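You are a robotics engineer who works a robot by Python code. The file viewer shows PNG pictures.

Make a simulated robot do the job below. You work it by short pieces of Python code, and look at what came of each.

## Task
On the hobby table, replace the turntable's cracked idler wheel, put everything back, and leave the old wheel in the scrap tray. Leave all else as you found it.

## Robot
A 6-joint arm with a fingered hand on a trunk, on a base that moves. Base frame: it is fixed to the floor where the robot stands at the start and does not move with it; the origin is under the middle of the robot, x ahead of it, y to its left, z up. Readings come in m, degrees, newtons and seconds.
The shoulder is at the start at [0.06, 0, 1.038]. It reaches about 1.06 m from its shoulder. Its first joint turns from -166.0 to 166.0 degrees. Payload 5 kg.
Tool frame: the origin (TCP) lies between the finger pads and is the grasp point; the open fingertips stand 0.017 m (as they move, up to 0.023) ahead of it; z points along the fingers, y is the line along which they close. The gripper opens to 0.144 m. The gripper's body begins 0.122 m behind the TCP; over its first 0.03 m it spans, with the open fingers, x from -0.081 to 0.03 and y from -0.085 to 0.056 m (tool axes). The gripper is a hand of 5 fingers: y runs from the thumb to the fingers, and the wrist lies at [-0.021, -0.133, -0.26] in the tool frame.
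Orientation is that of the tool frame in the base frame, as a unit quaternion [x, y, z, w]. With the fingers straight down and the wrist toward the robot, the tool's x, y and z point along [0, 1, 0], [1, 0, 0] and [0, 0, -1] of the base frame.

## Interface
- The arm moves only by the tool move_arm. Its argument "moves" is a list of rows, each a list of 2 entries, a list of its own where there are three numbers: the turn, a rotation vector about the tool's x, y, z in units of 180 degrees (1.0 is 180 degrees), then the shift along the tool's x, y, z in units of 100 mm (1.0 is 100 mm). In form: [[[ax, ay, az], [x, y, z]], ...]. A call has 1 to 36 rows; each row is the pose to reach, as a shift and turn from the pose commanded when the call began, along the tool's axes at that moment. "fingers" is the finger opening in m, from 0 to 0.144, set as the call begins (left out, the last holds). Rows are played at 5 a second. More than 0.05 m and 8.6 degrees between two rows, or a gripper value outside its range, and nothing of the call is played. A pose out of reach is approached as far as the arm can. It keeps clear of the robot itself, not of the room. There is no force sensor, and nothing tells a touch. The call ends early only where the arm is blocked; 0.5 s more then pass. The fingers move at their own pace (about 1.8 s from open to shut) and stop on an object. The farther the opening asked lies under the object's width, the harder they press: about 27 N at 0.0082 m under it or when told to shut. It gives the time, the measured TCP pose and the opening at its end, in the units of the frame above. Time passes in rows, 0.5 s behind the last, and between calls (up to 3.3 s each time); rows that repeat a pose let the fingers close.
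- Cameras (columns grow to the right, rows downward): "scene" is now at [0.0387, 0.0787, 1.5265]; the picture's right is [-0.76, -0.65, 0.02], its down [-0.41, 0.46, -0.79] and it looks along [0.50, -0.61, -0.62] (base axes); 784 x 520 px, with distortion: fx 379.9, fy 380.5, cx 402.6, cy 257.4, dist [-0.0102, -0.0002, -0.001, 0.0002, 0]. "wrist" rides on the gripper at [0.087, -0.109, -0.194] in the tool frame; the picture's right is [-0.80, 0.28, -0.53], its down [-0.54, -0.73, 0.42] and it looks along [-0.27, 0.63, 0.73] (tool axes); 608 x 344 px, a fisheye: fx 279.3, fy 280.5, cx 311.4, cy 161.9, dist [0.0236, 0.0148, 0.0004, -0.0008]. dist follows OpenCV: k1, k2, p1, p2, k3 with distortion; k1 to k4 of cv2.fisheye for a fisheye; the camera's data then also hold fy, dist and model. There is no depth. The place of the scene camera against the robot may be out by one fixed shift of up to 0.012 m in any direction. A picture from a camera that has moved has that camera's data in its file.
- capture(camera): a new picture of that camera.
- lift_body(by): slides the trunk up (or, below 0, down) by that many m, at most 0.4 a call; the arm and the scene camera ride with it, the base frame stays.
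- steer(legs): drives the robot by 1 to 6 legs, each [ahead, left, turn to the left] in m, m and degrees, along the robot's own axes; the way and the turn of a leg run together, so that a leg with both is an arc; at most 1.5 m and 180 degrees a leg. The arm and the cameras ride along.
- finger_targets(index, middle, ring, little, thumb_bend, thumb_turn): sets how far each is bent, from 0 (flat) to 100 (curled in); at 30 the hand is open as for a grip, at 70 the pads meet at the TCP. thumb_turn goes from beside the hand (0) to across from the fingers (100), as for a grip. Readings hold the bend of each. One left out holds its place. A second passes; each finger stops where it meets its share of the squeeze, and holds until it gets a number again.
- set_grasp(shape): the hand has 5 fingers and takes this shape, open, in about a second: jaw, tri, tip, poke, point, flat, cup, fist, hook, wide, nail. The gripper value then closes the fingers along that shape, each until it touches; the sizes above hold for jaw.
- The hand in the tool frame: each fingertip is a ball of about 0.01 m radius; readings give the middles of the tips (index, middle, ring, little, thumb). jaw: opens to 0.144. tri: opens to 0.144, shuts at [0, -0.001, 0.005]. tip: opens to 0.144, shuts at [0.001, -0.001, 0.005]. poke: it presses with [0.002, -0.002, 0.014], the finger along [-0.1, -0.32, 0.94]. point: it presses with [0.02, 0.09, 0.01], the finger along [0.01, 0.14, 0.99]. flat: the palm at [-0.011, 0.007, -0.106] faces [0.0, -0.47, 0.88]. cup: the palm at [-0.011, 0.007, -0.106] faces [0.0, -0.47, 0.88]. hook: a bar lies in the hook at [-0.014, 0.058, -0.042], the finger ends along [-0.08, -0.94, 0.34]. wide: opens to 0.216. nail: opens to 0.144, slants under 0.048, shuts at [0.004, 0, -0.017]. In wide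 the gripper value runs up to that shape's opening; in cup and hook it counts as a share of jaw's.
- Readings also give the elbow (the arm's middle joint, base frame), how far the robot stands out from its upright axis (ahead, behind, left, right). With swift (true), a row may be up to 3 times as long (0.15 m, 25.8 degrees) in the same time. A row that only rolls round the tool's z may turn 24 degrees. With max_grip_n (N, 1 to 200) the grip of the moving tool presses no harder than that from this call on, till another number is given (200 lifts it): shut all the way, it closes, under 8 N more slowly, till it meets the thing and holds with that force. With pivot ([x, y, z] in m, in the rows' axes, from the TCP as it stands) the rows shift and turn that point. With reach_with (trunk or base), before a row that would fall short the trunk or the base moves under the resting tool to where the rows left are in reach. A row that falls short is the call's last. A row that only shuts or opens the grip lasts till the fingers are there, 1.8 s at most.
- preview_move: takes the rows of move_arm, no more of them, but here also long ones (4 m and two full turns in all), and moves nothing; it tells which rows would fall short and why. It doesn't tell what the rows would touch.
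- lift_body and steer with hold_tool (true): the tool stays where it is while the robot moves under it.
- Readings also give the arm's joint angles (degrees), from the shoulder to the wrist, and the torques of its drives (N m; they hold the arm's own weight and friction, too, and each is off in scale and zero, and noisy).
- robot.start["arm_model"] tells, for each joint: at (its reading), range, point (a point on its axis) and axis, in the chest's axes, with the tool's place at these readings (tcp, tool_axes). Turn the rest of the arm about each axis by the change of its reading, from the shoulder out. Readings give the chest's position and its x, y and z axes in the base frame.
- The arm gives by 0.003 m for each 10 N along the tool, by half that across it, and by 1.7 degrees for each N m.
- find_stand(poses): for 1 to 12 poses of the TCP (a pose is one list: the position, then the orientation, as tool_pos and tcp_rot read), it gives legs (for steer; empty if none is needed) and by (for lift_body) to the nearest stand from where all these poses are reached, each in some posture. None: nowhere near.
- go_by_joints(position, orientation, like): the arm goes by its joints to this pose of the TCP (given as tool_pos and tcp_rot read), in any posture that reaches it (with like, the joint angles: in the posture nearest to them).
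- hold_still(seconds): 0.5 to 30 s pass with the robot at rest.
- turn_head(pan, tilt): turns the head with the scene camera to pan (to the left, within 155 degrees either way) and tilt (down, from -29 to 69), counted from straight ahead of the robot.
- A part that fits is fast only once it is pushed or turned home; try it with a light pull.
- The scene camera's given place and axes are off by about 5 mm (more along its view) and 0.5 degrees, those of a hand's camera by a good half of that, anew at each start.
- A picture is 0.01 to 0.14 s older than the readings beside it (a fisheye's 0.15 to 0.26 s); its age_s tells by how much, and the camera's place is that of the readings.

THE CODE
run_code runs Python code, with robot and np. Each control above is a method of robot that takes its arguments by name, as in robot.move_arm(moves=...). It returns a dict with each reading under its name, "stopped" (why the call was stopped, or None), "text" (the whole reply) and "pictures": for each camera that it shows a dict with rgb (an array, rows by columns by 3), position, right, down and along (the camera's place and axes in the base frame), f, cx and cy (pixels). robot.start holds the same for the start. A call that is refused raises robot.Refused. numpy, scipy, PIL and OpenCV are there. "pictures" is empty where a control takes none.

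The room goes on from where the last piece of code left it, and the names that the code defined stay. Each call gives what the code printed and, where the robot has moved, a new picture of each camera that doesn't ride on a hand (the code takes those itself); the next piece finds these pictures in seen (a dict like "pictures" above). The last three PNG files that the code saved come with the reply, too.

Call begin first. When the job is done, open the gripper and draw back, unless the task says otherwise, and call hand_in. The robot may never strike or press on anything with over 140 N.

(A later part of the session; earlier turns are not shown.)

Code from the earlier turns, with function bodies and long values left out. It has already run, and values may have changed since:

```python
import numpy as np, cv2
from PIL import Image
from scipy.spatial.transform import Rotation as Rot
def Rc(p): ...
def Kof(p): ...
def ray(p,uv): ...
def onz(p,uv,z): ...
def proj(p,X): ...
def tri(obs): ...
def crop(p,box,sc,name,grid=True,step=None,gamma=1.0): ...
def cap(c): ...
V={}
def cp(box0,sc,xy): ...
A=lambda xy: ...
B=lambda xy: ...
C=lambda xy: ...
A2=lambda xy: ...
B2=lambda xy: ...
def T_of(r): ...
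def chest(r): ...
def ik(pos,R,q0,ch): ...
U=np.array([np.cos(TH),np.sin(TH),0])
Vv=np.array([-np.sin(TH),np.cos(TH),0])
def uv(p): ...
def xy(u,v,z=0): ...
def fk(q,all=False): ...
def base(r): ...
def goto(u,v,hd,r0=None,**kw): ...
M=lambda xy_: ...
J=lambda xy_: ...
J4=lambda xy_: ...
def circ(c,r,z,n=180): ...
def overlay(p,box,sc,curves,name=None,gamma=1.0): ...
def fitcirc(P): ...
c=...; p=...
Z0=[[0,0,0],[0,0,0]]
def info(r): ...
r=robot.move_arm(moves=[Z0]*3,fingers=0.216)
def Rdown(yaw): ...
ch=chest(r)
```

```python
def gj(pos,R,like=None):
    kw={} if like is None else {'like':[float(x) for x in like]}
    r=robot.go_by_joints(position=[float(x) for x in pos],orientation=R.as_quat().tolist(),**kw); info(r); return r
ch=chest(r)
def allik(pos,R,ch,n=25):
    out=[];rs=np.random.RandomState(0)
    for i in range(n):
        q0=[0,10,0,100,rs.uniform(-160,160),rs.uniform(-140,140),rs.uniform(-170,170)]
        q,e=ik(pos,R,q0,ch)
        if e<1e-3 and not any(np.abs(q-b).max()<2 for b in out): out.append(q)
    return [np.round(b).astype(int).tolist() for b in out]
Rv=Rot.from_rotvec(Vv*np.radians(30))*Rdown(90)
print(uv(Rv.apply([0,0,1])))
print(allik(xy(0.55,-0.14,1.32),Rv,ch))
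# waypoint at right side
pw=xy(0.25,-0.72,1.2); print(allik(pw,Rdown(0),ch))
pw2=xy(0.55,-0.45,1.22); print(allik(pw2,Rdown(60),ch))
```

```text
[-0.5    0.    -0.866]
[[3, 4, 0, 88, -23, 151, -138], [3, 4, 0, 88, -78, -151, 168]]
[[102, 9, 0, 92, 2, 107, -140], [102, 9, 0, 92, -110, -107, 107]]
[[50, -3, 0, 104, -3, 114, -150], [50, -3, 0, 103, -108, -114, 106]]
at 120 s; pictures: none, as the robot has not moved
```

```python
r=gj(pw,Rdown(0),[102,9,0,92,2,107,-140])
r=gj(pw2,Rdown(60),[50,-3,0,104,-3,114,-150])
r=gj(xy(0.55,-0.14,1.32),Rv,[3,4,0,88,-23,151,-138])
r=robot.turn_head(pan=0,tilt=35); p=cap('scene'); w=cap('wrist')
def tips(r):
    pos,R=T_of(r); return pos+R.apply(np.array(r['fingertips']))
print(proj(p,tips(r)))
Image.fromarray(w['rgb']).resize((1216,688),Image.BICUBIC).save('a.png')
H1=(p,r)
```

```text
t 123.7 uv [ 0.2496 -0.7207  1.2006] w 0.215 bend [14.0, 15.0, 12.0, 0.0, 0.0, 100.0] stop None q [102.4, 9.1, 0.0, 92.4, 2.3, 106.6, -140.5]
t 127.6 uv [ 0.5507 -0.4506  1.2184] w 0.215 bend [14.0, 15.0, 12.0, 0.0, 0.0, 100.0] stop None q [49.9, -3.1, 0.0, 103.6, -3.4, 114.3, -149.9]
t 131.2 uv [ 0.55   -0.1398  1.3191] w 0.215 bend [14.0, 15.0, 12.0, 0.0, 0.0, 100.0] stop None q [3.2, 3.6, 0.0, 88.5, -23.5, 150.9, -137.7]
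[[347.1217 298.3435]
 [349.3337 296.0033]
 [351.1831 288.298 ]
 [358.3642 265.8635]
 [539.6814 298.2475]]
at 132 s; pictures: scene, a.png
```

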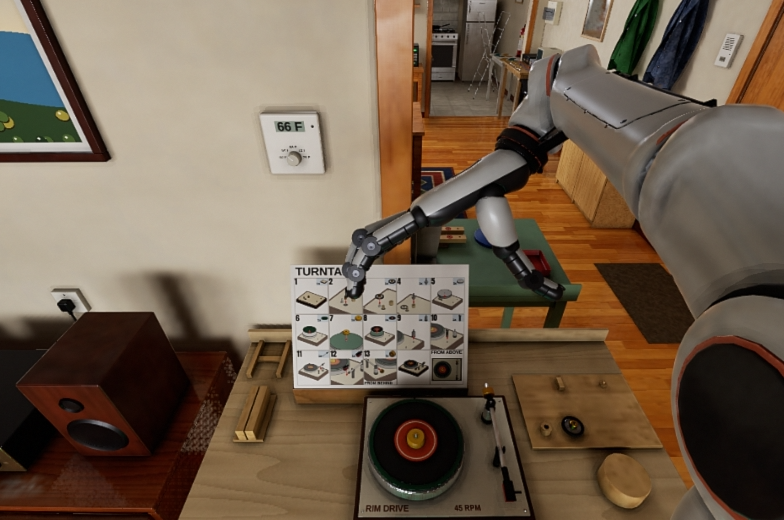

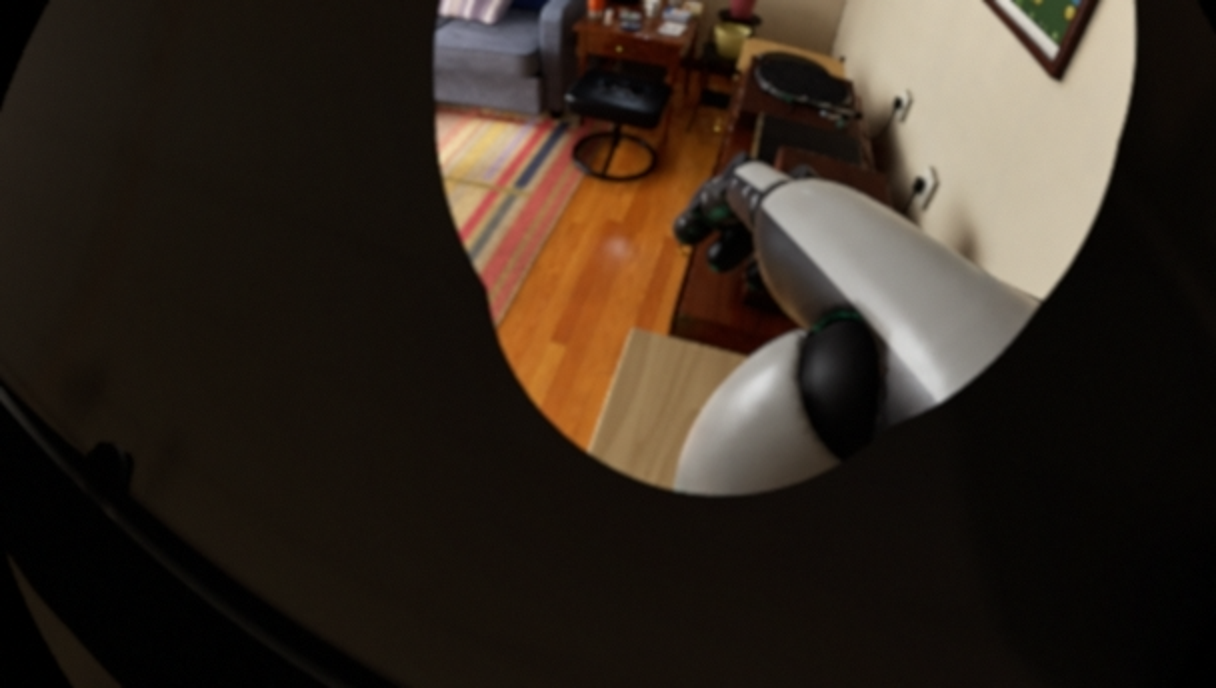

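```python
p,r=H1
pos,R=T_of(r)
def tl(P): return pos+R.apply(np.array(P,float))
def rect(y0,y1,z0,z1,x=0):
    t=np.linspace(0,1,40)
    return np.vstack([np.c_[np.full(40,x),y0+(y1-y0)*t,np.full(40,z0)],np.c_[np.full(40,x),y0+(y1-y0)*t,np.full(40,z1)],np.c_[np.full(40,x),np.full(40,y0),z0+(z1-z0)*t],np.c_[np.full(40,x),np.full(40,y1),z0+(z1-z0)*t]])
overlay(p,(325,140,590,330),5,[tips(r),tl(rect(-0.1,0.1,-0.035,-0.008))],'a.png')
r2=robot.move_arm(moves=[Z0]*3,fingers=0.198); p2=cap('scene'); print(r2['bend'],r2['fingertips'])
overlay(p2,(325,140,590,330),5,[tips(r2),tl(rect(-0.1,0.1,-0.027,-0.0))],'b.png')
```

```text
[19.0, 20.0, 17.0, 6.0, 0.0, 100.0] [[0.009, 0.1079, -0.0161], [-0.0165, 0.1086, -0.0136], [-0.0397, 0.1102, -0.0206], [-0.063, 0.105, -0.0462], [-0.0003, -0.1104, -0.0166]]
at 134 s; pictures: scene, a.png, b.png
```

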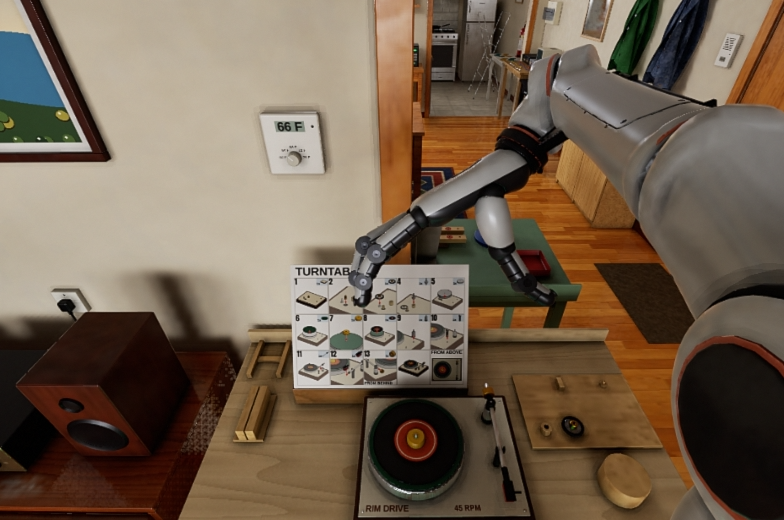

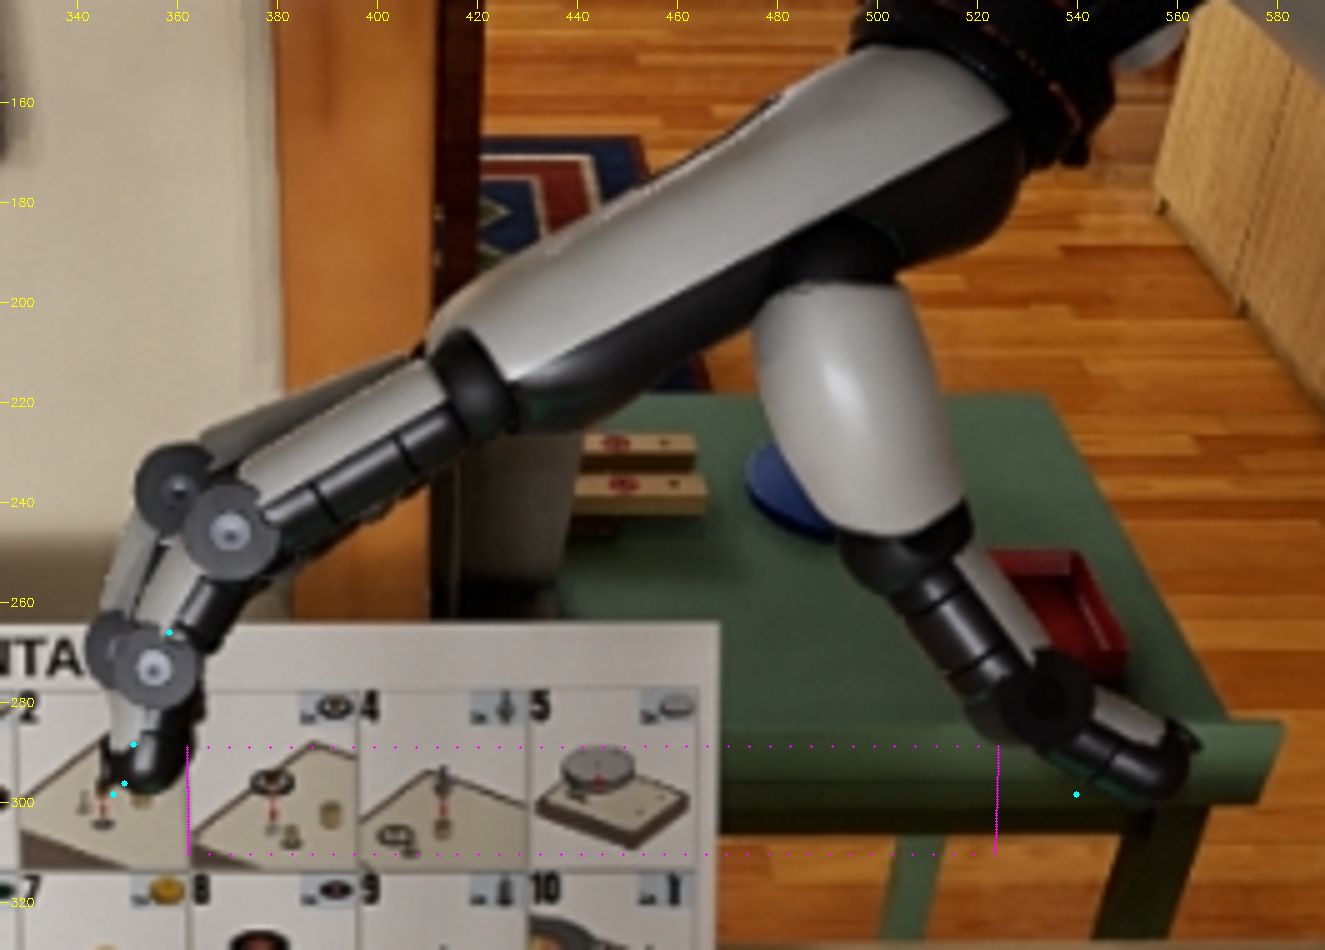

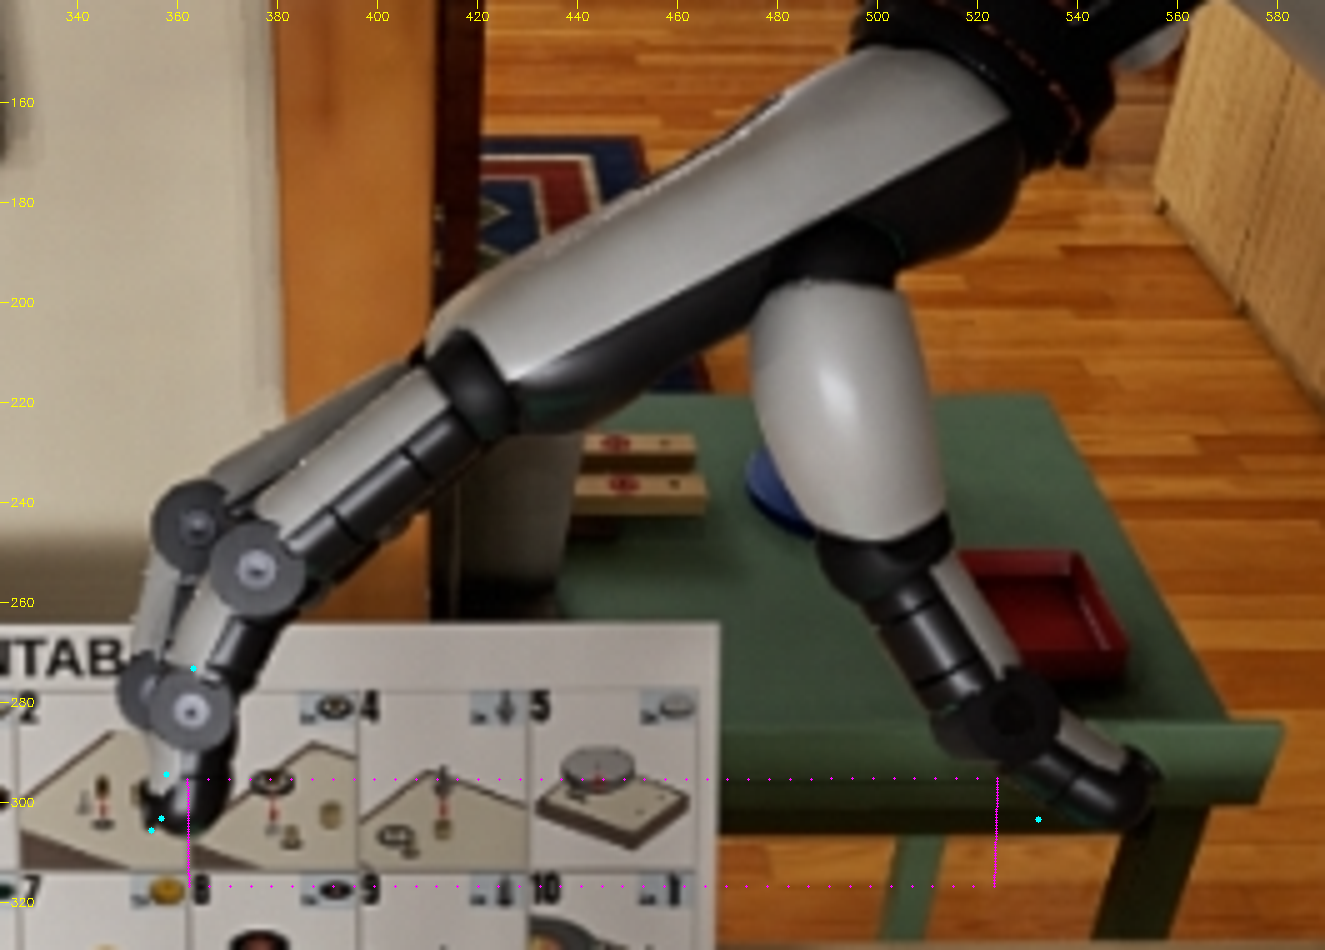

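```python
ims=[]
for f,tb,tt in [(0,0,100),(10,10,100),(20,20,100),(30,30,100),(5,40,100),(15,50,100)]:
    r=robot.finger_targets(index=f,middle=f,ring=f,little=f,thumb_bend=tb,thumb_turn=tt)
    r=robot.hold_still(seconds=0.6)
    print((f,tb,tt),r['bend'],r['fingertips'])
    p=cap('scene'); ims.append(overlay(p,(300,140,590,340),2,[tips(r)]))
Image.fromarray(np.vstack([np.hstack(ims[:3]),np.hstack(ims[3:])])).save('a.png')
```

```text
(0, 0, 100) [0.0, 12.0, 6.0, 0.0, 7.0, 95.0] [[0.017, 0.1358, -0.0347], [-0.0147, 0.127, -0.0126], [-0.0458, 0.1302, -0.0265], [-0.0767, 0.1116, -0.0563], [0.0026, -0.1079, -0.0076]]
(10, 10, 100) [10.0, 10.0, 10.0, 8.0, 16.0, 97.0] [[0.0138, 0.1206, -0.0179], [-0.0164, 0.1295, -0.0106], [-0.0438, 0.1219, -0.0193], [-0.0715, 0.1015, -0.0429], [0.0013, -0.1054, -0.0072]]
(20, 20, 100) [20.0, 20.0, 20.0, 21.0, 16.0, 99.0] [[0.0108, 0.1017, -0.0037], [-0.0154, 0.1074, 0.0011], [-0.0406, 0.1036, -0.0071], [-0.0647, 0.0892, -0.0321], [0.0004, -0.0942, -0.0011]]
(30, 30, 100) [32.0, 30.0, 30.0, 30.0, 33.0, 97.0] [[0.009, 0.0791, 0.0059], [-0.0141, 0.0814, 0.0056], [-0.0388, 0.0827, -0.0003], [-0.0617, 0.0805, -0.0254], [-0.0006, -0.0833, 0.0027]]
(5, 40, 100) [17.0, 7.0, 5.0, 7.0, 15.0, 100.0] [[0.0122, 0.1071, -0.0081], [-0.0159, 0.1364, -0.0149], [-0.0448, 0.1304, -0.0262], [-0.0716, 0.1023, -0.0443], [0.0032, -0.0836, 0.0004]]
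(15, 50, 100) [14.0, 15.0, 15.0, 15.0, 15.0, 100.0] [[0.0111, 0.1124, -0.0112], [-0.0156, 0.1183, -0.0033], [-0.0426, 0.114, -0.0115], [-0.0677, 0.0955, -0.038], [-0.0035, -0.0741, 0.0043]]
at 144 s; pictures: scene, a.png
```

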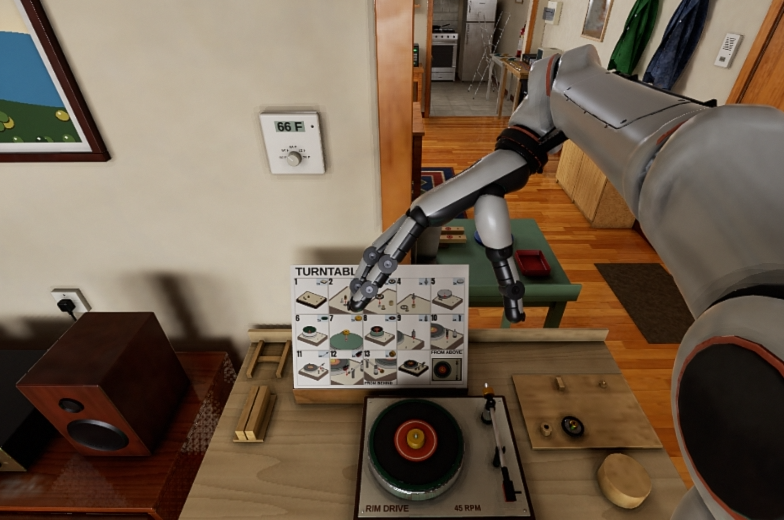

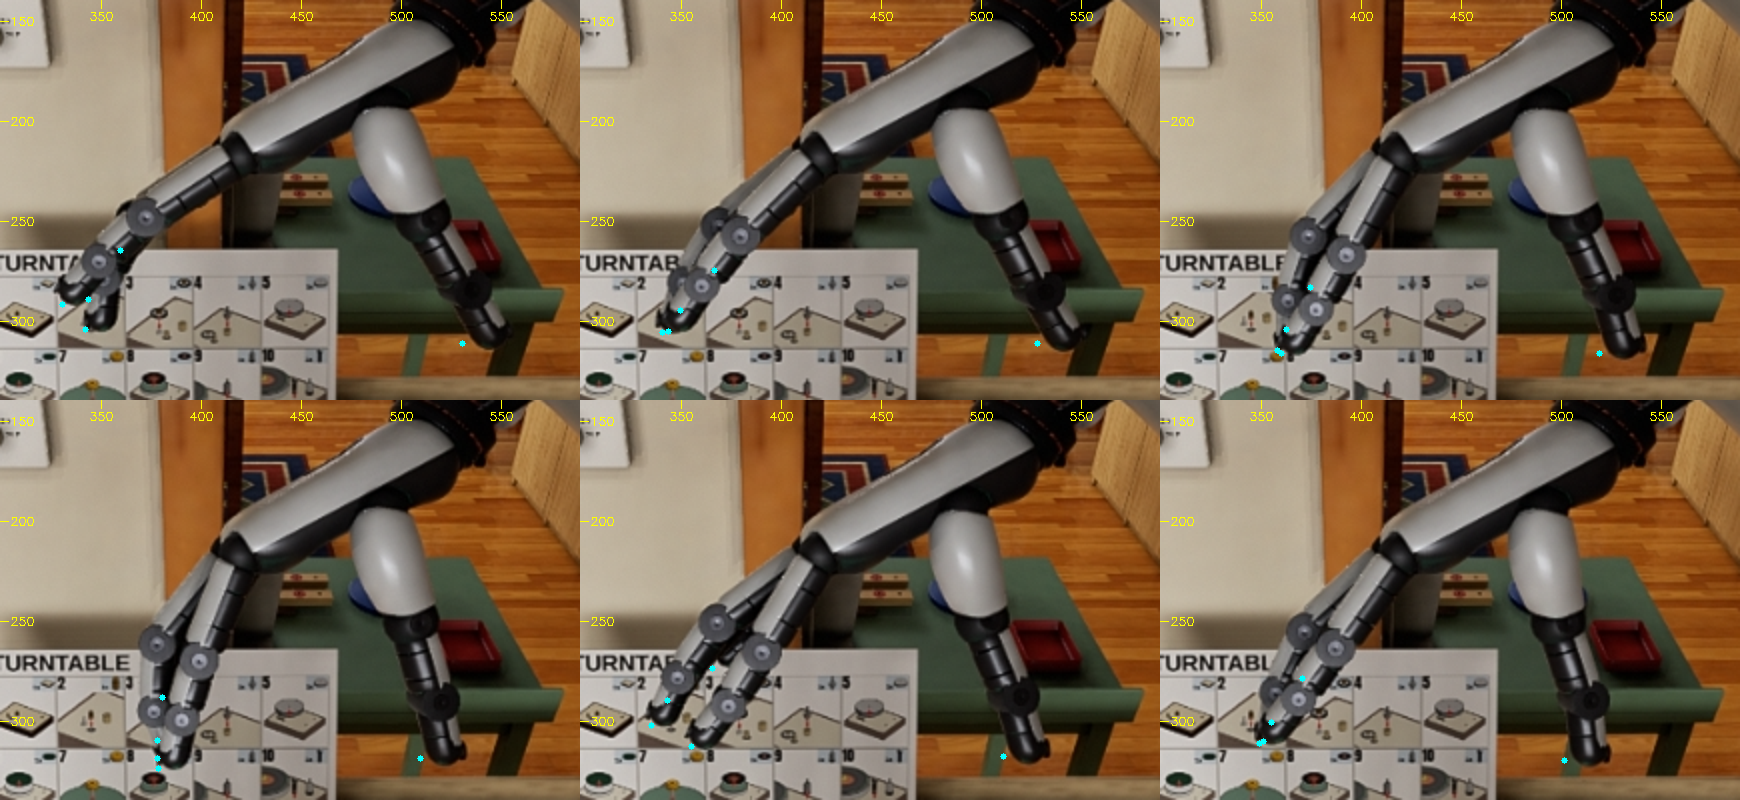

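```python
X,e=tri([(V['m'],(479,81.5)),(V['j'],J4((981,119)))]); print('sheet TR',uv(X),e)
X,e=tri([(V['m'],(287.5,227)),(V['j'],J4((584,243)))]); print('sheet BL',uv(X),e)
r=robot.set_grasp(shape='wide'); r=robot.move_arm(moves=[Z0]*3,fingers=0.216); print(r['fingertips'])
ims=[]
for tb,tt in [(0,100),(15,100),(0,75),(20,75),(0,50),(25,50)]:
    r=robot.finger_targets(thumb_bend=tb,thumb_turn=tt)
    r=robot.finger_targets(thumb_bend=tb,thumb_turn=tt)
    print((tb,tt),r['bend'],r['fingertips'])
    p=cap('scene'); ims.append(overlay(p,(300,140,590,340),2,[tips(r)]))
Image.fromarray(np.vstack([np.hstack(ims[:3]),np.hstack(ims[3:])])).save('a.png')
w=cap('wrist'); pos,R=T_of(r)
CP=R.inv().apply(w['position']-pos); CR=R.as_matrix().T@Rc(w); print(CP,CR)
```

```text
sheet TR [ 0.9375 -0.2437  1.1219] [[-0.1, -0.7], [-0.3, 0.7]]
sheet BL [0.7806 0.1741 0.8654] [[-0.6, -1.6], [-0.7, 1.0]]
[[0.0083, 0.1181, -0.025], [-0.0161, 0.1183, -0.0243], [-0.0394, 0.1189, -0.0289], [-0.0661, 0.1123, -0.0569], [-0.0014, -0.1194, -0.0226]]
(0, 100) [13.0, 15.0, 12.0, 0.0, 6.0, 97.0] [[0.0083, 0.1181, -0.025], [-0.0161, 0.1183, -0.0243], [-0.0394, 0.1189, -0.0289], [-0.0661, 0.1123, -0.0569], [0.0035, -0.1105, -0.0104]]
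(15, 100) [13.0, 15.0, 12.0, 0.0, 23.0, 100.0] [[0.0083, 0.1181, -0.025], [-0.0161, 0.1183, -0.0243], [-0.0394, 0.1189, -0.0289], [-0.0661, 0.1123, -0.0569], [0.0015, -0.1, -0.0041]]
(0, 75) [13.0, 15.0, 12.0, 0.0, 6.0, 75.0] [[0.0083, 0.1181, -0.025], [-0.0161, 0.1183, -0.0243], [-0.0394, 0.1189, -0.0289], [-0.0661, 0.1123, -0.0569], [0.0555, -0.1131, -0.0195]]
(20, 75) [13.0, 15.0, 12.0, 0.0, 25.0, 76.0] [[0.0083, 0.1181, -0.025], [-0.0161, 0.1183, -0.0243], [-0.0394, 0.1189, -0.0289], [-0.0661, 0.1123, -0.0569], [0.0534, -0.0959, -0.0096]]
(0, 50) [13.0, 15.0, 12.0, 0.0, 2.0, 49.0] [[0.0083, 0.1181, -0.025], [-0.0161, 0.1183, -0.0243], [-0.0394, 0.1189, -0.0289], [-0.0661, 0.1123, -0.0569], [0.1014, -0.105, -0.0456]]
(25, 50) [13.0, 15.0, 12.0, 0.0, 27.0, 53.0] [[0.0083, 0.1181, -0.025], [-0.0161, 0.1183, -0.0243], [-0.0394, 0.1189, -0.0289], [-0.0661, 0.1123, -0.0569], [0.1012, -0.0834, -0.0321]]
[ 0.0875 -0.1077 -0.1958] [[-0.7967 -0.5414 -0.2683]
 [ 0.2829 -0.7266  0.626 ]
 [-0.5341  0.4229  0.7321]]
at 158 s; pictures: scene, a.png
```

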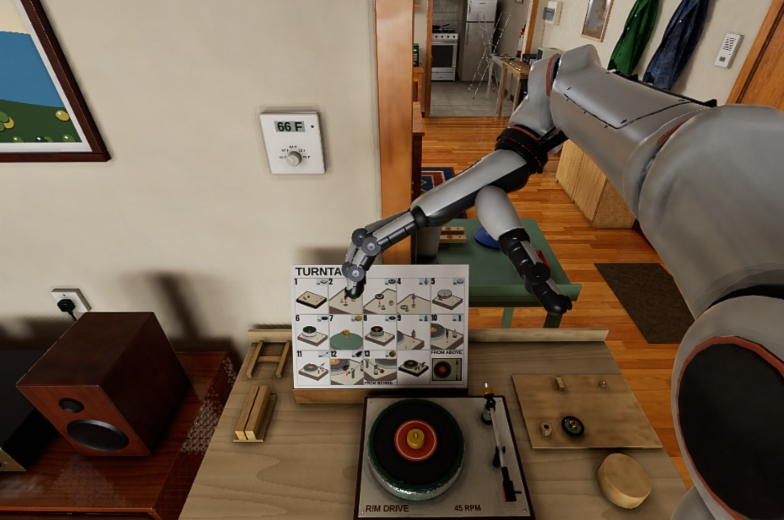

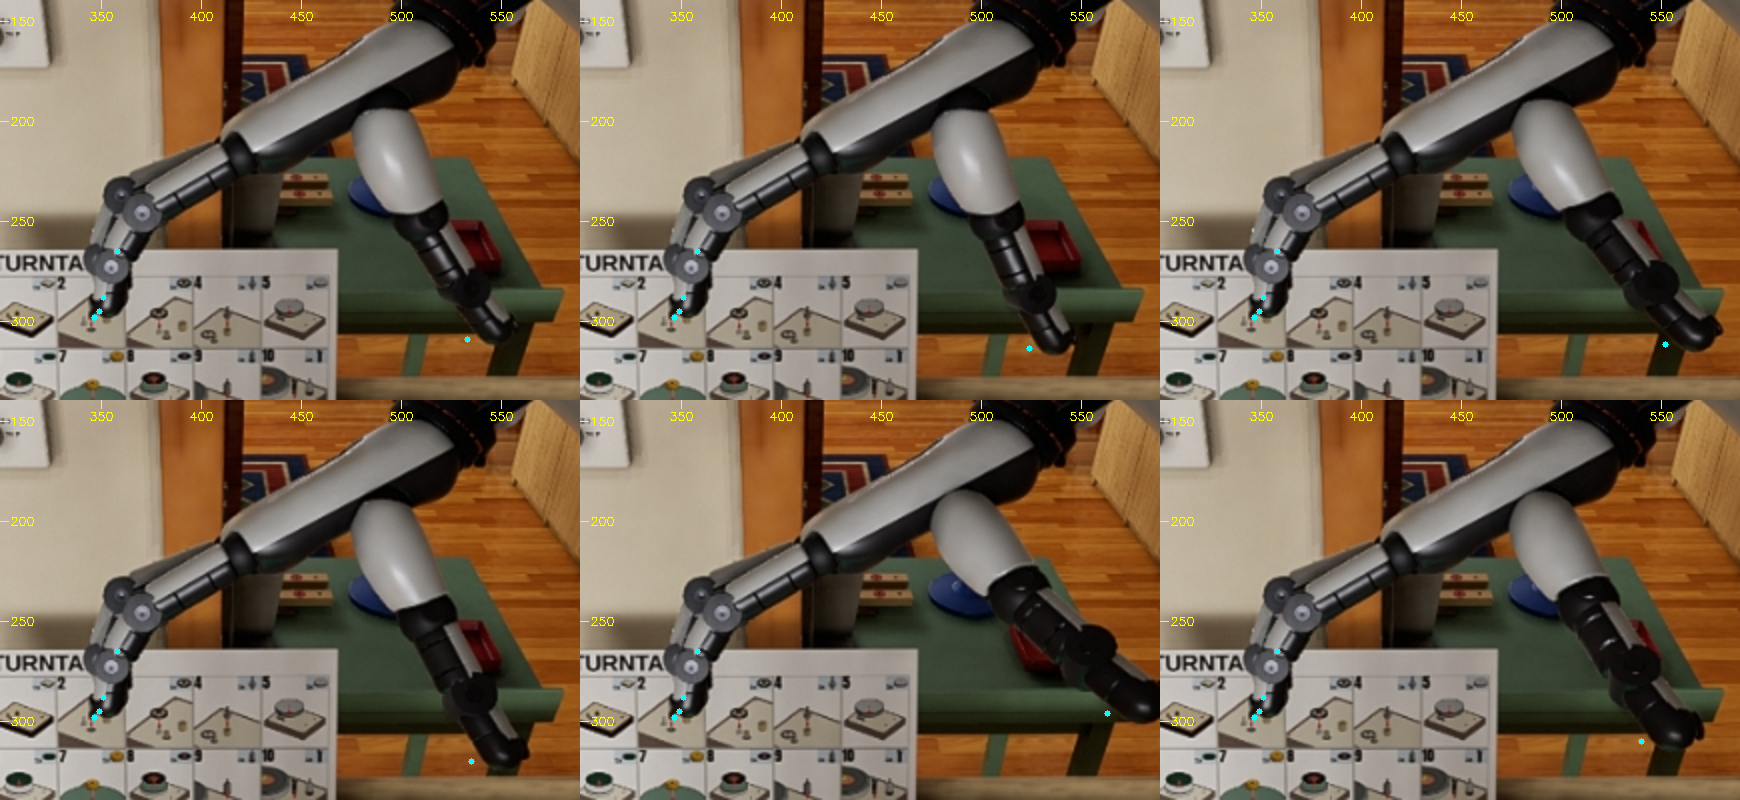

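```python
CMD={}
def gj(pos,R,like=None):
    kw={} if like is None else {'like':[float(x) for x in like]}
    r=robot.go_by_joints(position=[float(x) for x in pos],orientation=R.as_quat().tolist(),**kw)
    CMD['p']=np.array(pos,float);CMD['R']=R; rep(r); return r
LAST={}
def rep(r,quiet=False):
    LAST['r']=r
    pos,R=T_of(r)
    e=uv(pos-CMD['p'])*1000; er=np.degrees(uv((R*CMD['R'].inv()).as_rotvec()))
    if not quiet or r['stopped']: print('t',r['time_s'],'uv',uv(pos),'err mm',np.round(e,1),'deg',np.round(er,2),'w',r['width'],'stop',r['stopped'],'q',r['joint angles'])
def rows_to(wps,step,rstep,hold=0):
    p0,R0=CMD['p'],CMD['R']; seq=[]; pc,Rc_=p0,R0
    for p1,R1 in wps:
        p1=np.array(p1,float); rv=(Rc_.inv()*R1).as_rotvec()
        n=max(1,int(np.ceil(max(np.linalg.norm(p1-pc)/step,np.degrees(np.linalg.norm(rv))/rstep)-1e-6)))
        for i in range(1,n+1): seq.append((pc+(p1-pc)*i/n,Rc_*Rot.from_rotvec(rv*i/n)))
        pc,Rc_=p1,R1
    seq+=[seq[-1]]*hold
    return seq
def play(seq,quiet=False,**kw):
    for i in range(0,len(seq),36):
        part=seq[i:i+36]; p0,R0=CMD['p'],CMD['R']
        rows=[[((R0.inv()*R).as_rotvec()/np.pi).tolist(),(R0.inv().apply(p-p0)*10).tolist()] for p,R in part]
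        r=robot.move_arm(moves=rows,**kw); kw.pop('fingers',None)
        CMD['p'],CMD['R']=part[-1]
        if r['stopped']:
            rep(r); print('STOPPED',r['text']); CMD['p'],CMD['R']=T_of(r); return r
    rep(r,quiet); return r
def mv(pos,R=None,step=0.02,rstep=4,hold=0,quiet=False,**kw):
    return play(rows_to([(pos,R if R is not None else CMD['R'])],step,rstep,hold),quiet=quiet,**kw)
def rel(du=0,dv=0,dz=0,**kw): return mv(CMD['p']+xy(du,dv,dz),**kw)
def wshot(name=None,sc=2):
    w=cap('wrist'); w['r']=LAST['r']
    if name: crop(w,(0,0,608,344),sc,name)
    return w
r=robot.set_grasp(shape='jaw')
ch=chest(r)
t=xy(0.60,-0.12,1.03); L=allik(t,Rdown(90),ch); print(L)
r=gj(xy(0.55,-0.14,1.15),Rdown(90),[0,5,0,110,15,90,-135])
r=mv(t,Rdown(90),hold=2)
W={}
W[0]=wshot('a.png')
r=robot.turn_head(pan=0,tilt=52)
```

```text
[[1, 2, 0, 127, 24, 72, -136], [1, 2, 0, 127, -117, -72, 84]]
t 161.8 uv [ 0.5493 -0.1409  1.1495] err mm [-0.7 -0.9 -0.5] deg [-0.13  0.1  -0.14] w 0.1425 stop None q [4.5, -14.9, 0.0, 124.7, 10.6, 91.8, -132.8]
t 163.8 uv [ 0.5997 -0.1195  1.0299] err mm [-0.3  0.5 -0.1] deg [-0.13  0.1  -0.02] w 0.1425 stop None q [1.0, 1.6, 0.0, 126.5, 23.3, 71.8, -135.7]
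at 165 s; pictures: scene, a.png
```

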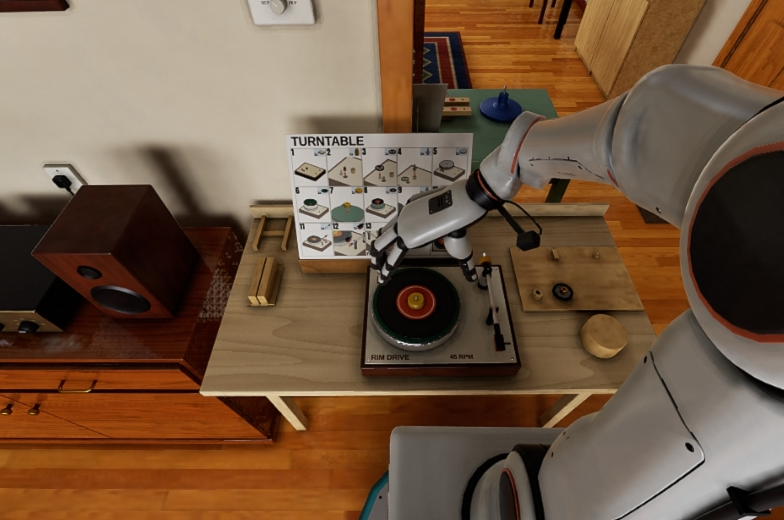

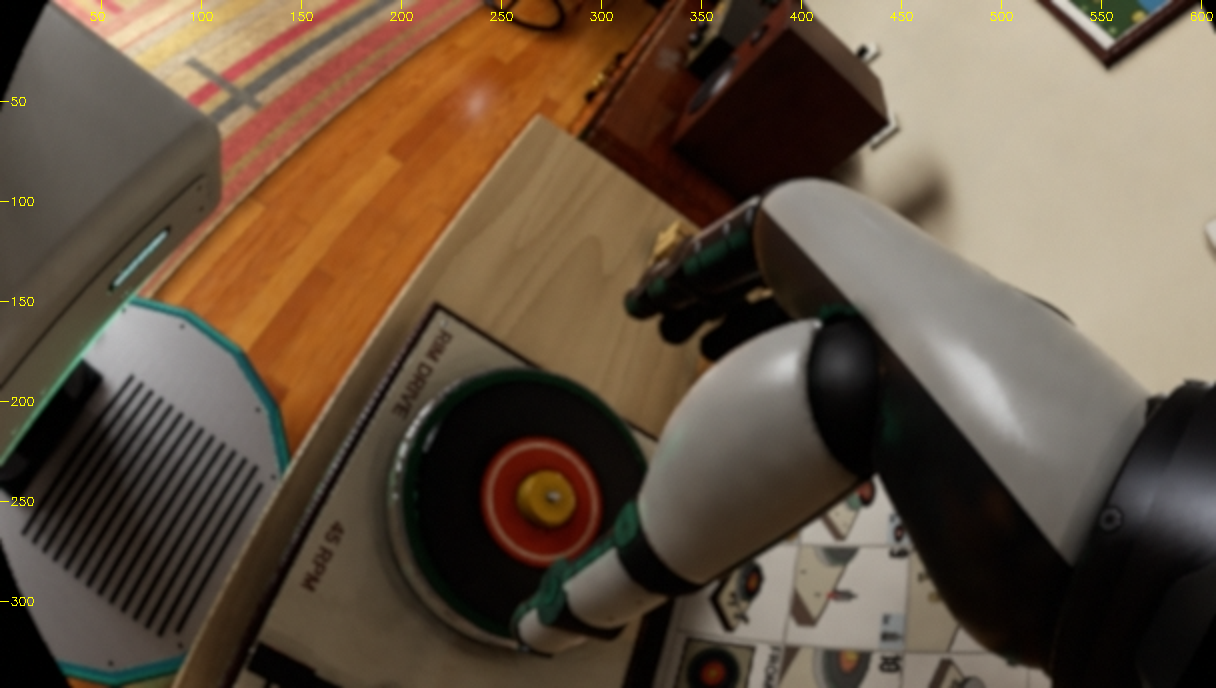

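```python
r=mv(xy(0.635,-0.19,0.99),Rdown(90),hold=2); W[1]=wshot('a.png')
r=mv(xy(0.62,-0.20,0.99),Rdown(45),hold=2); W[2]=wshot('b.png')
r=mv(xy(0.60,-0.14,1.08),Rdown(90),hold=2)
ch=chest(r)
def Rtilt(yaw,tu=0,tv=0): return Rot.from_rotvec(U*np.radians(tu))*Rot.from_rotvec(Vv*np.radians(tv))*Rdown(yaw)
for tv in (-60,-75):
    Rr=Rtilt(90,0,tv); camp=xy(0.73,-0.12,1.13); pos=camp-Rr.apply(CP)
    print(tv,uv(pos),uv(Rr.apply([0,0,1])),allik(pos,Rr,ch))
    fake=dict(W[0]); fake['position']=camp; M_=Rr.as_matrix()@CR; fake['right'],fake['down'],fake['along']=M_.T
    print(proj(fake,[xy(0.9,-0.12,1.06),xy(0.9,-0.04,1.06),xy(0.9,-0.2,1.06),xy(0.85,-0.12,0.98)]))
```

```text
t 166.4 uv [ 0.6356 -0.1902  0.9873] err mm [ 0.6 -0.2 -2.7] deg [0.   0.   0.09] w 0.1425 stop None q [10.3, 11.6, 0.0, 121.2, 21.4, 73.5, -145.8]
t 170.3 uv [ 0.621  -0.1988  0.9898] err mm [ 1.   1.2 -0.2] deg [-0.03 -0.11  0.15] w 0.1425 stop None q [11.4, -5.4, 0.0, 141.1, 46.8, 42.3, -113.1]
t 173.6 uv [ 0.6    -0.1392  1.0783] err mm [ 0.   0.8 -1.7] deg [-0.02  0.11 -0.25] w 0.1425 stop None q [4.0, -2.5, 0.0, 123.4, 17.6, 80.5, -135.4]
-60 [ 0.9433 -0.0123  1.1079] [ 0.866  0.    -0.5  ] [[-11, 21, 0, 107, 102, 34, 154], [-11, 21, 0, 107, -60, -34, -9]]
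[[180.6553 314.0489]
 [232.8348 207.7768]
 [129.4854 431.5824]
 [ 46.4201 228.4354]]
-75 [ 0.9418 -0.0123  1.1638] [ 0.9659  0.     -0.2588] [[-12, 17, 0, 113, 123, 42, 122], [-12, 17, 0, 113, -35, -42, -36]]
[[109.8991 273.9219]
 [174.9113 170.9707]
 [ 50.4457 393.0632]
 [-19.3535 169.1883]]
at 174 s; pictures: scene, a.png, b.png
```

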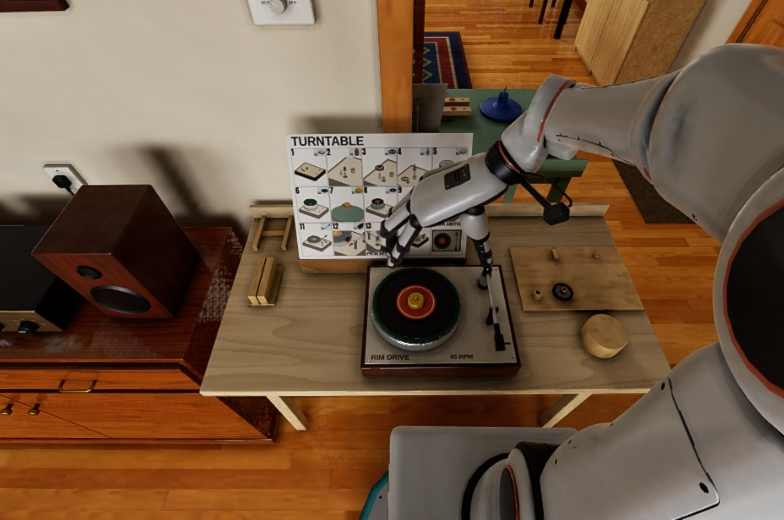

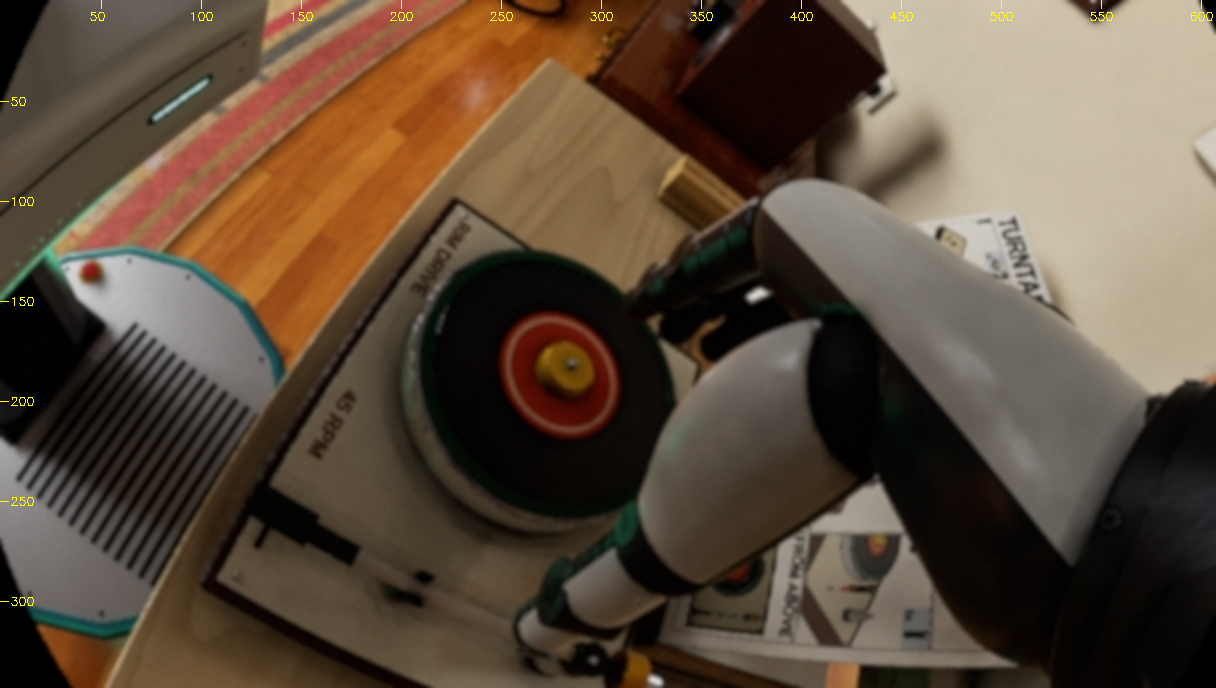

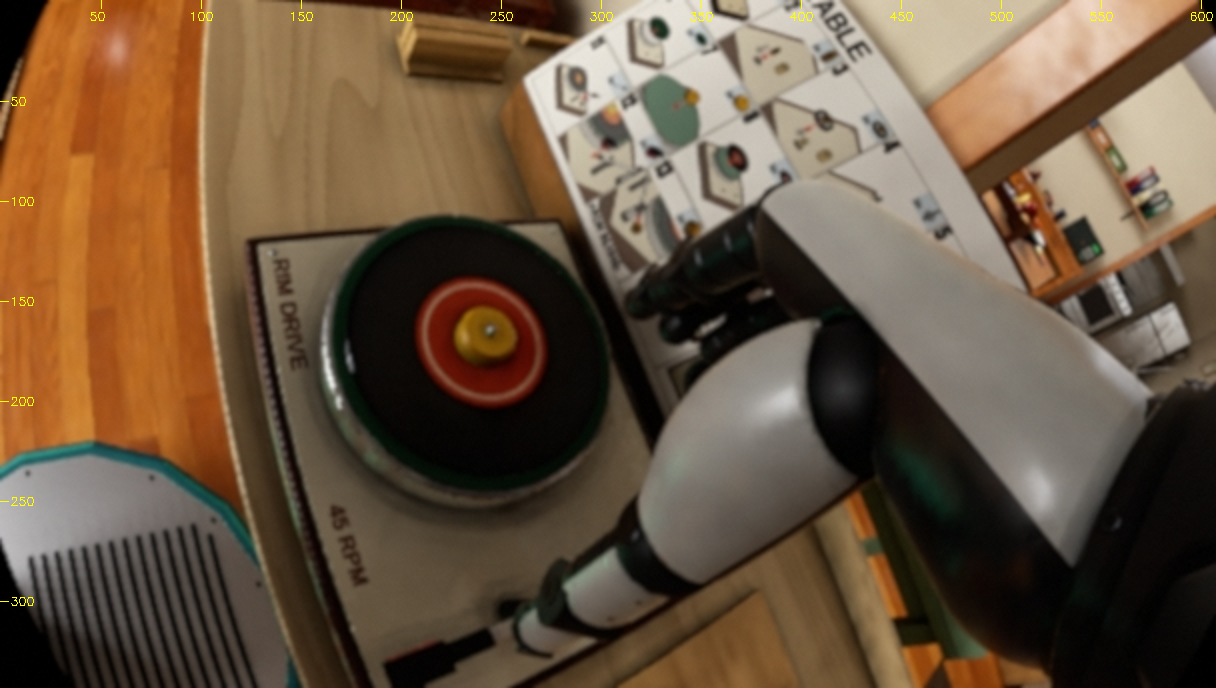

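```python
def fakecam(pos,R):
    f=dict(W[0]); f['position']=pos+R.apply(CP); f['right'],f['down'],f['along']=(R.as_matrix()@CR).T; return f
def chk(seq,r=None,every=1):
    r=r or LAST['r']; ch=chest(r); q=np.array(r['joint angles']); out=[]
    for p,R in seq[::every]:
        q2,e=ik(p,R,q,ch); out.append((np.abs(q2-q).max(),e)); q=q2
        if e>1e-3: print('unreachable',uv(p),np.round(q))
    print('max step',np.round(np.max(out,0),4),'end q',np.round(q))
pos=xy(0.87,-0.335,1.015); Rr=Rdown(0)
print(uv(fakecam(pos,Rr)['position']),proj(fakecam(pos,Rr),[xy(0.9,-0.12,1.06),xy(0.9,-0.04,1.06),xy(0.9,-0.2,1.06)]))
seq=rows_to([(xy(0.65,-0.40,1.10),Rdown(50)),(xy(0.80,-0.40,1.08),Rdown(0)),(pos,Rr)],0.02,4,2)
chk(seq)
```

```text
[ 0.7623 -0.2475  1.2108] [[120.244   20.6286]
 [ 58.827  -20.3606]
 [200.2887  74.7419]]
max step [8.7916 0.    ] end q [ 12.  21.   0. 104.  16.  23. -36.]
at 174 s; pictures: none, as the robot has not moved
```

```python
pos=xy(0.85,-0.35,1.02); Rr=Rtilt(15,12,0)
print(uv(Rr.apply([0,0,1])),uv(fakecam(pos,Rr)['position']),proj(fakecam(pos,Rr),[xy(0.9,-0.12,1.06),xy(0.9,-0.04,1.06),xy(0.9,-0.2,1.06)]))
for c in [(0.034,0.103,0.016),(0.034,-0.094,0.016),(0.034,0.06,-0.1),(-0.082,0.1,0)]: print(uv(pos+Rr.apply(c)))
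seq=rows_to([(xy(0.65,-0.40,1.10),Rdown(50)),(xy(0.80,-0.42,1.08),Rr),(pos,Rr)],0.02,4,2)
chk(seq)
r=play(seq); W[3]=wshot('a.png')
crop(W[3],(60,0,330,160),5,'b.png',grid=False)
```

```text
[ 0.      0.2079 -0.9781] [ 0.7233 -0.3353  1.2233] [[171.5863  30.1602]
 [133.2553   3.2515]
 [222.6633  66.7899]]
[ 0.9407 -0.2885  1.0167]
[ 0.7504 -0.3383  1.0061]
[ 0.8992 -0.3235  1.1279]
[ 0.9678 -0.4022  1.0089]
max step [4.3381 0.    ] end q [ 23.  25.   0. 100.  42.  47. -84.]
t 180.1 uv [ 0.8502 -0.352   1.0188] err mm [ 0.2 -2.  -1.2] deg [-0.28  0.03  0.37] w 0.1425 stop None q [23.0, 25.0, 0.0, 99.7, 41.3, 46.8, -84.3]
at 180 s; pictures: scene, a.png, b.png
```

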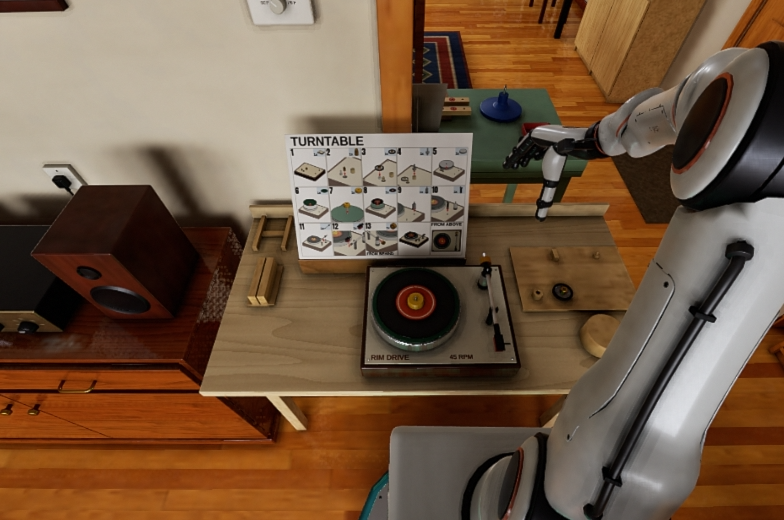

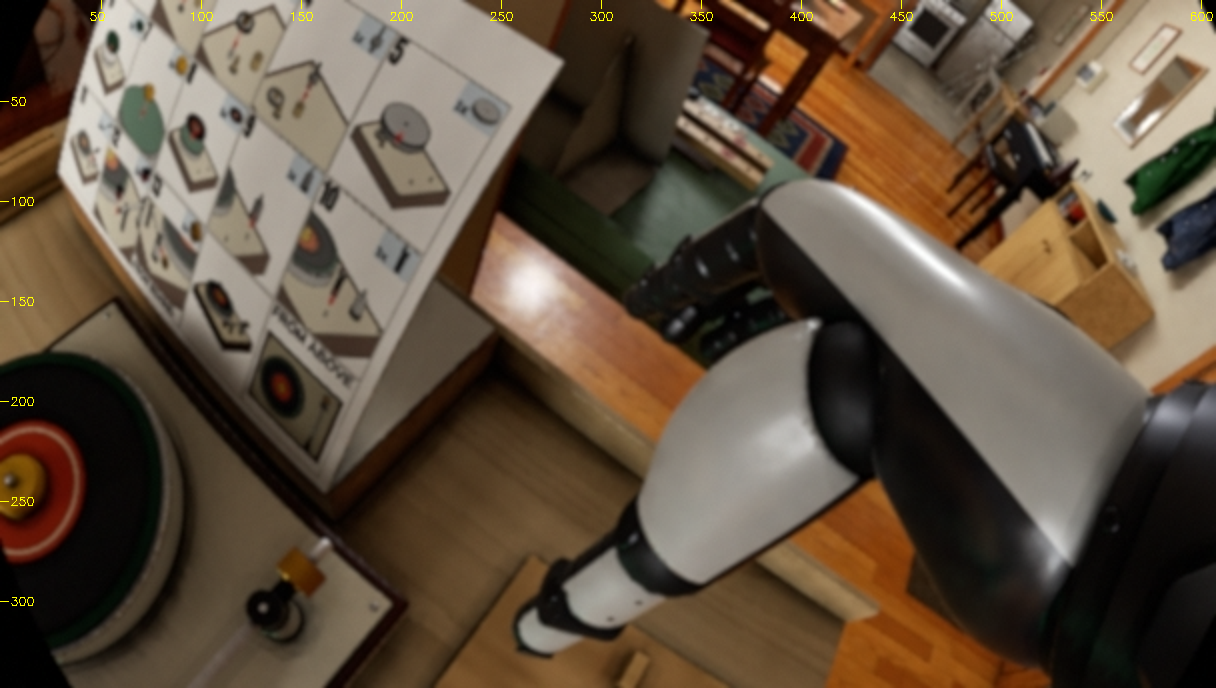

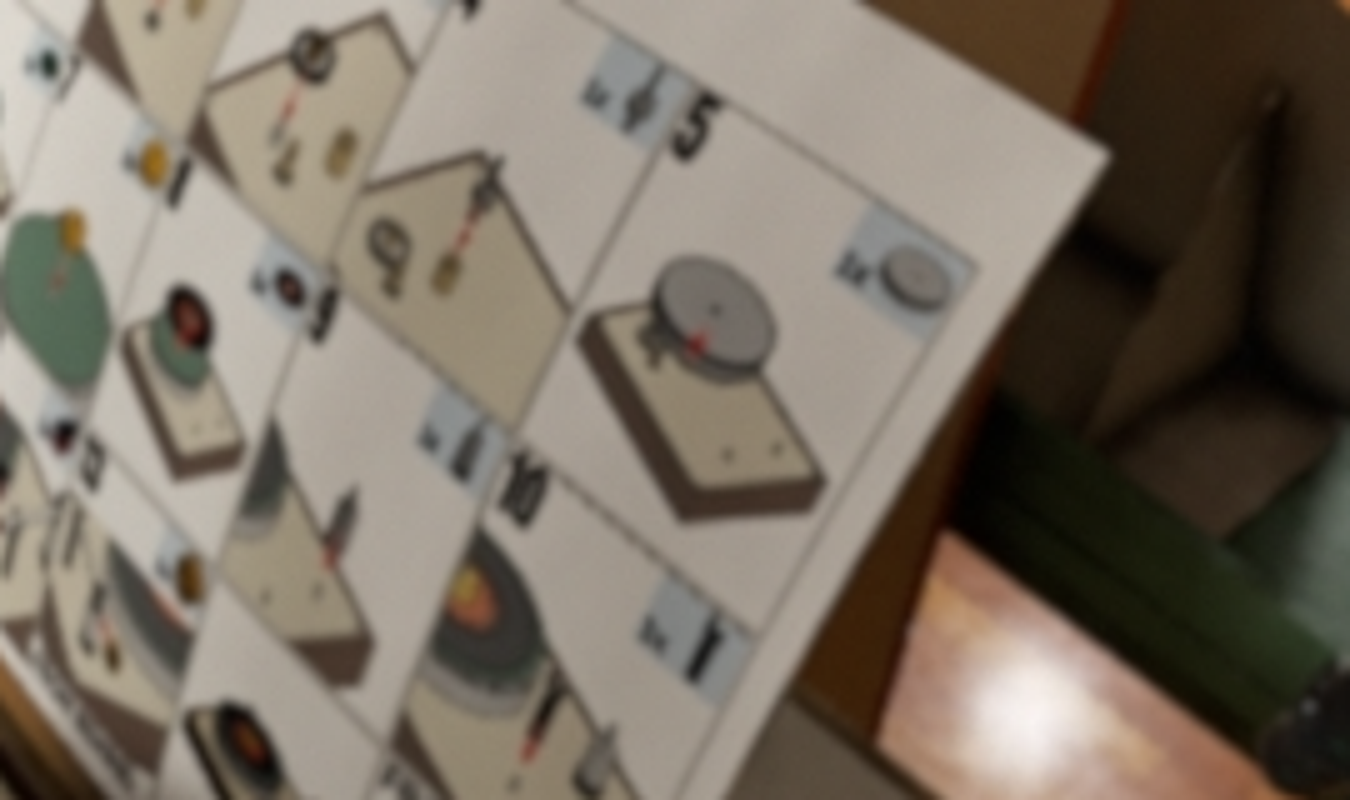

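```python
seq=rows_to([(xy(0.78,-0.48,1.02),Rdown(30)),(xy(0.712,-0.52,0.93),Rdown(60))],0.02,4,3); chk(seq)
r=play(seq); W[4]=wshot('a.png')
r=mv(xy(0.70,-0.50,0.90),Rdown(90),hold=3); W[5]=wshot('b.png')
print(r['chest position'])
```

```text
max step [5.4207 0.    ] end q [  43.   38.    0.   91.   18.   79. -146.]
t 185.0 uv [ 0.7134 -0.5214  0.9299] err mm [ 1.4 -1.4 -0.1] deg [0.01 0.11 0.23] w 0.1425 stop None q [42.5, 37.7, 0.0, 90.9, 17.5, 78.7, -146.3]
t 187.3 uv [ 0.6995 -0.501   0.9001] err mm [-0.5 -1.   0.1] deg [ 0.19  0.26 -0.14] w 0.1425 stop None q [38.1, 45.4, 0.0, 82.3, 0.6, 94.4, -168.7]
[0.0868, -0.2843, 1.1608]
at 187 s; pictures: scene, a.png, b.png
```

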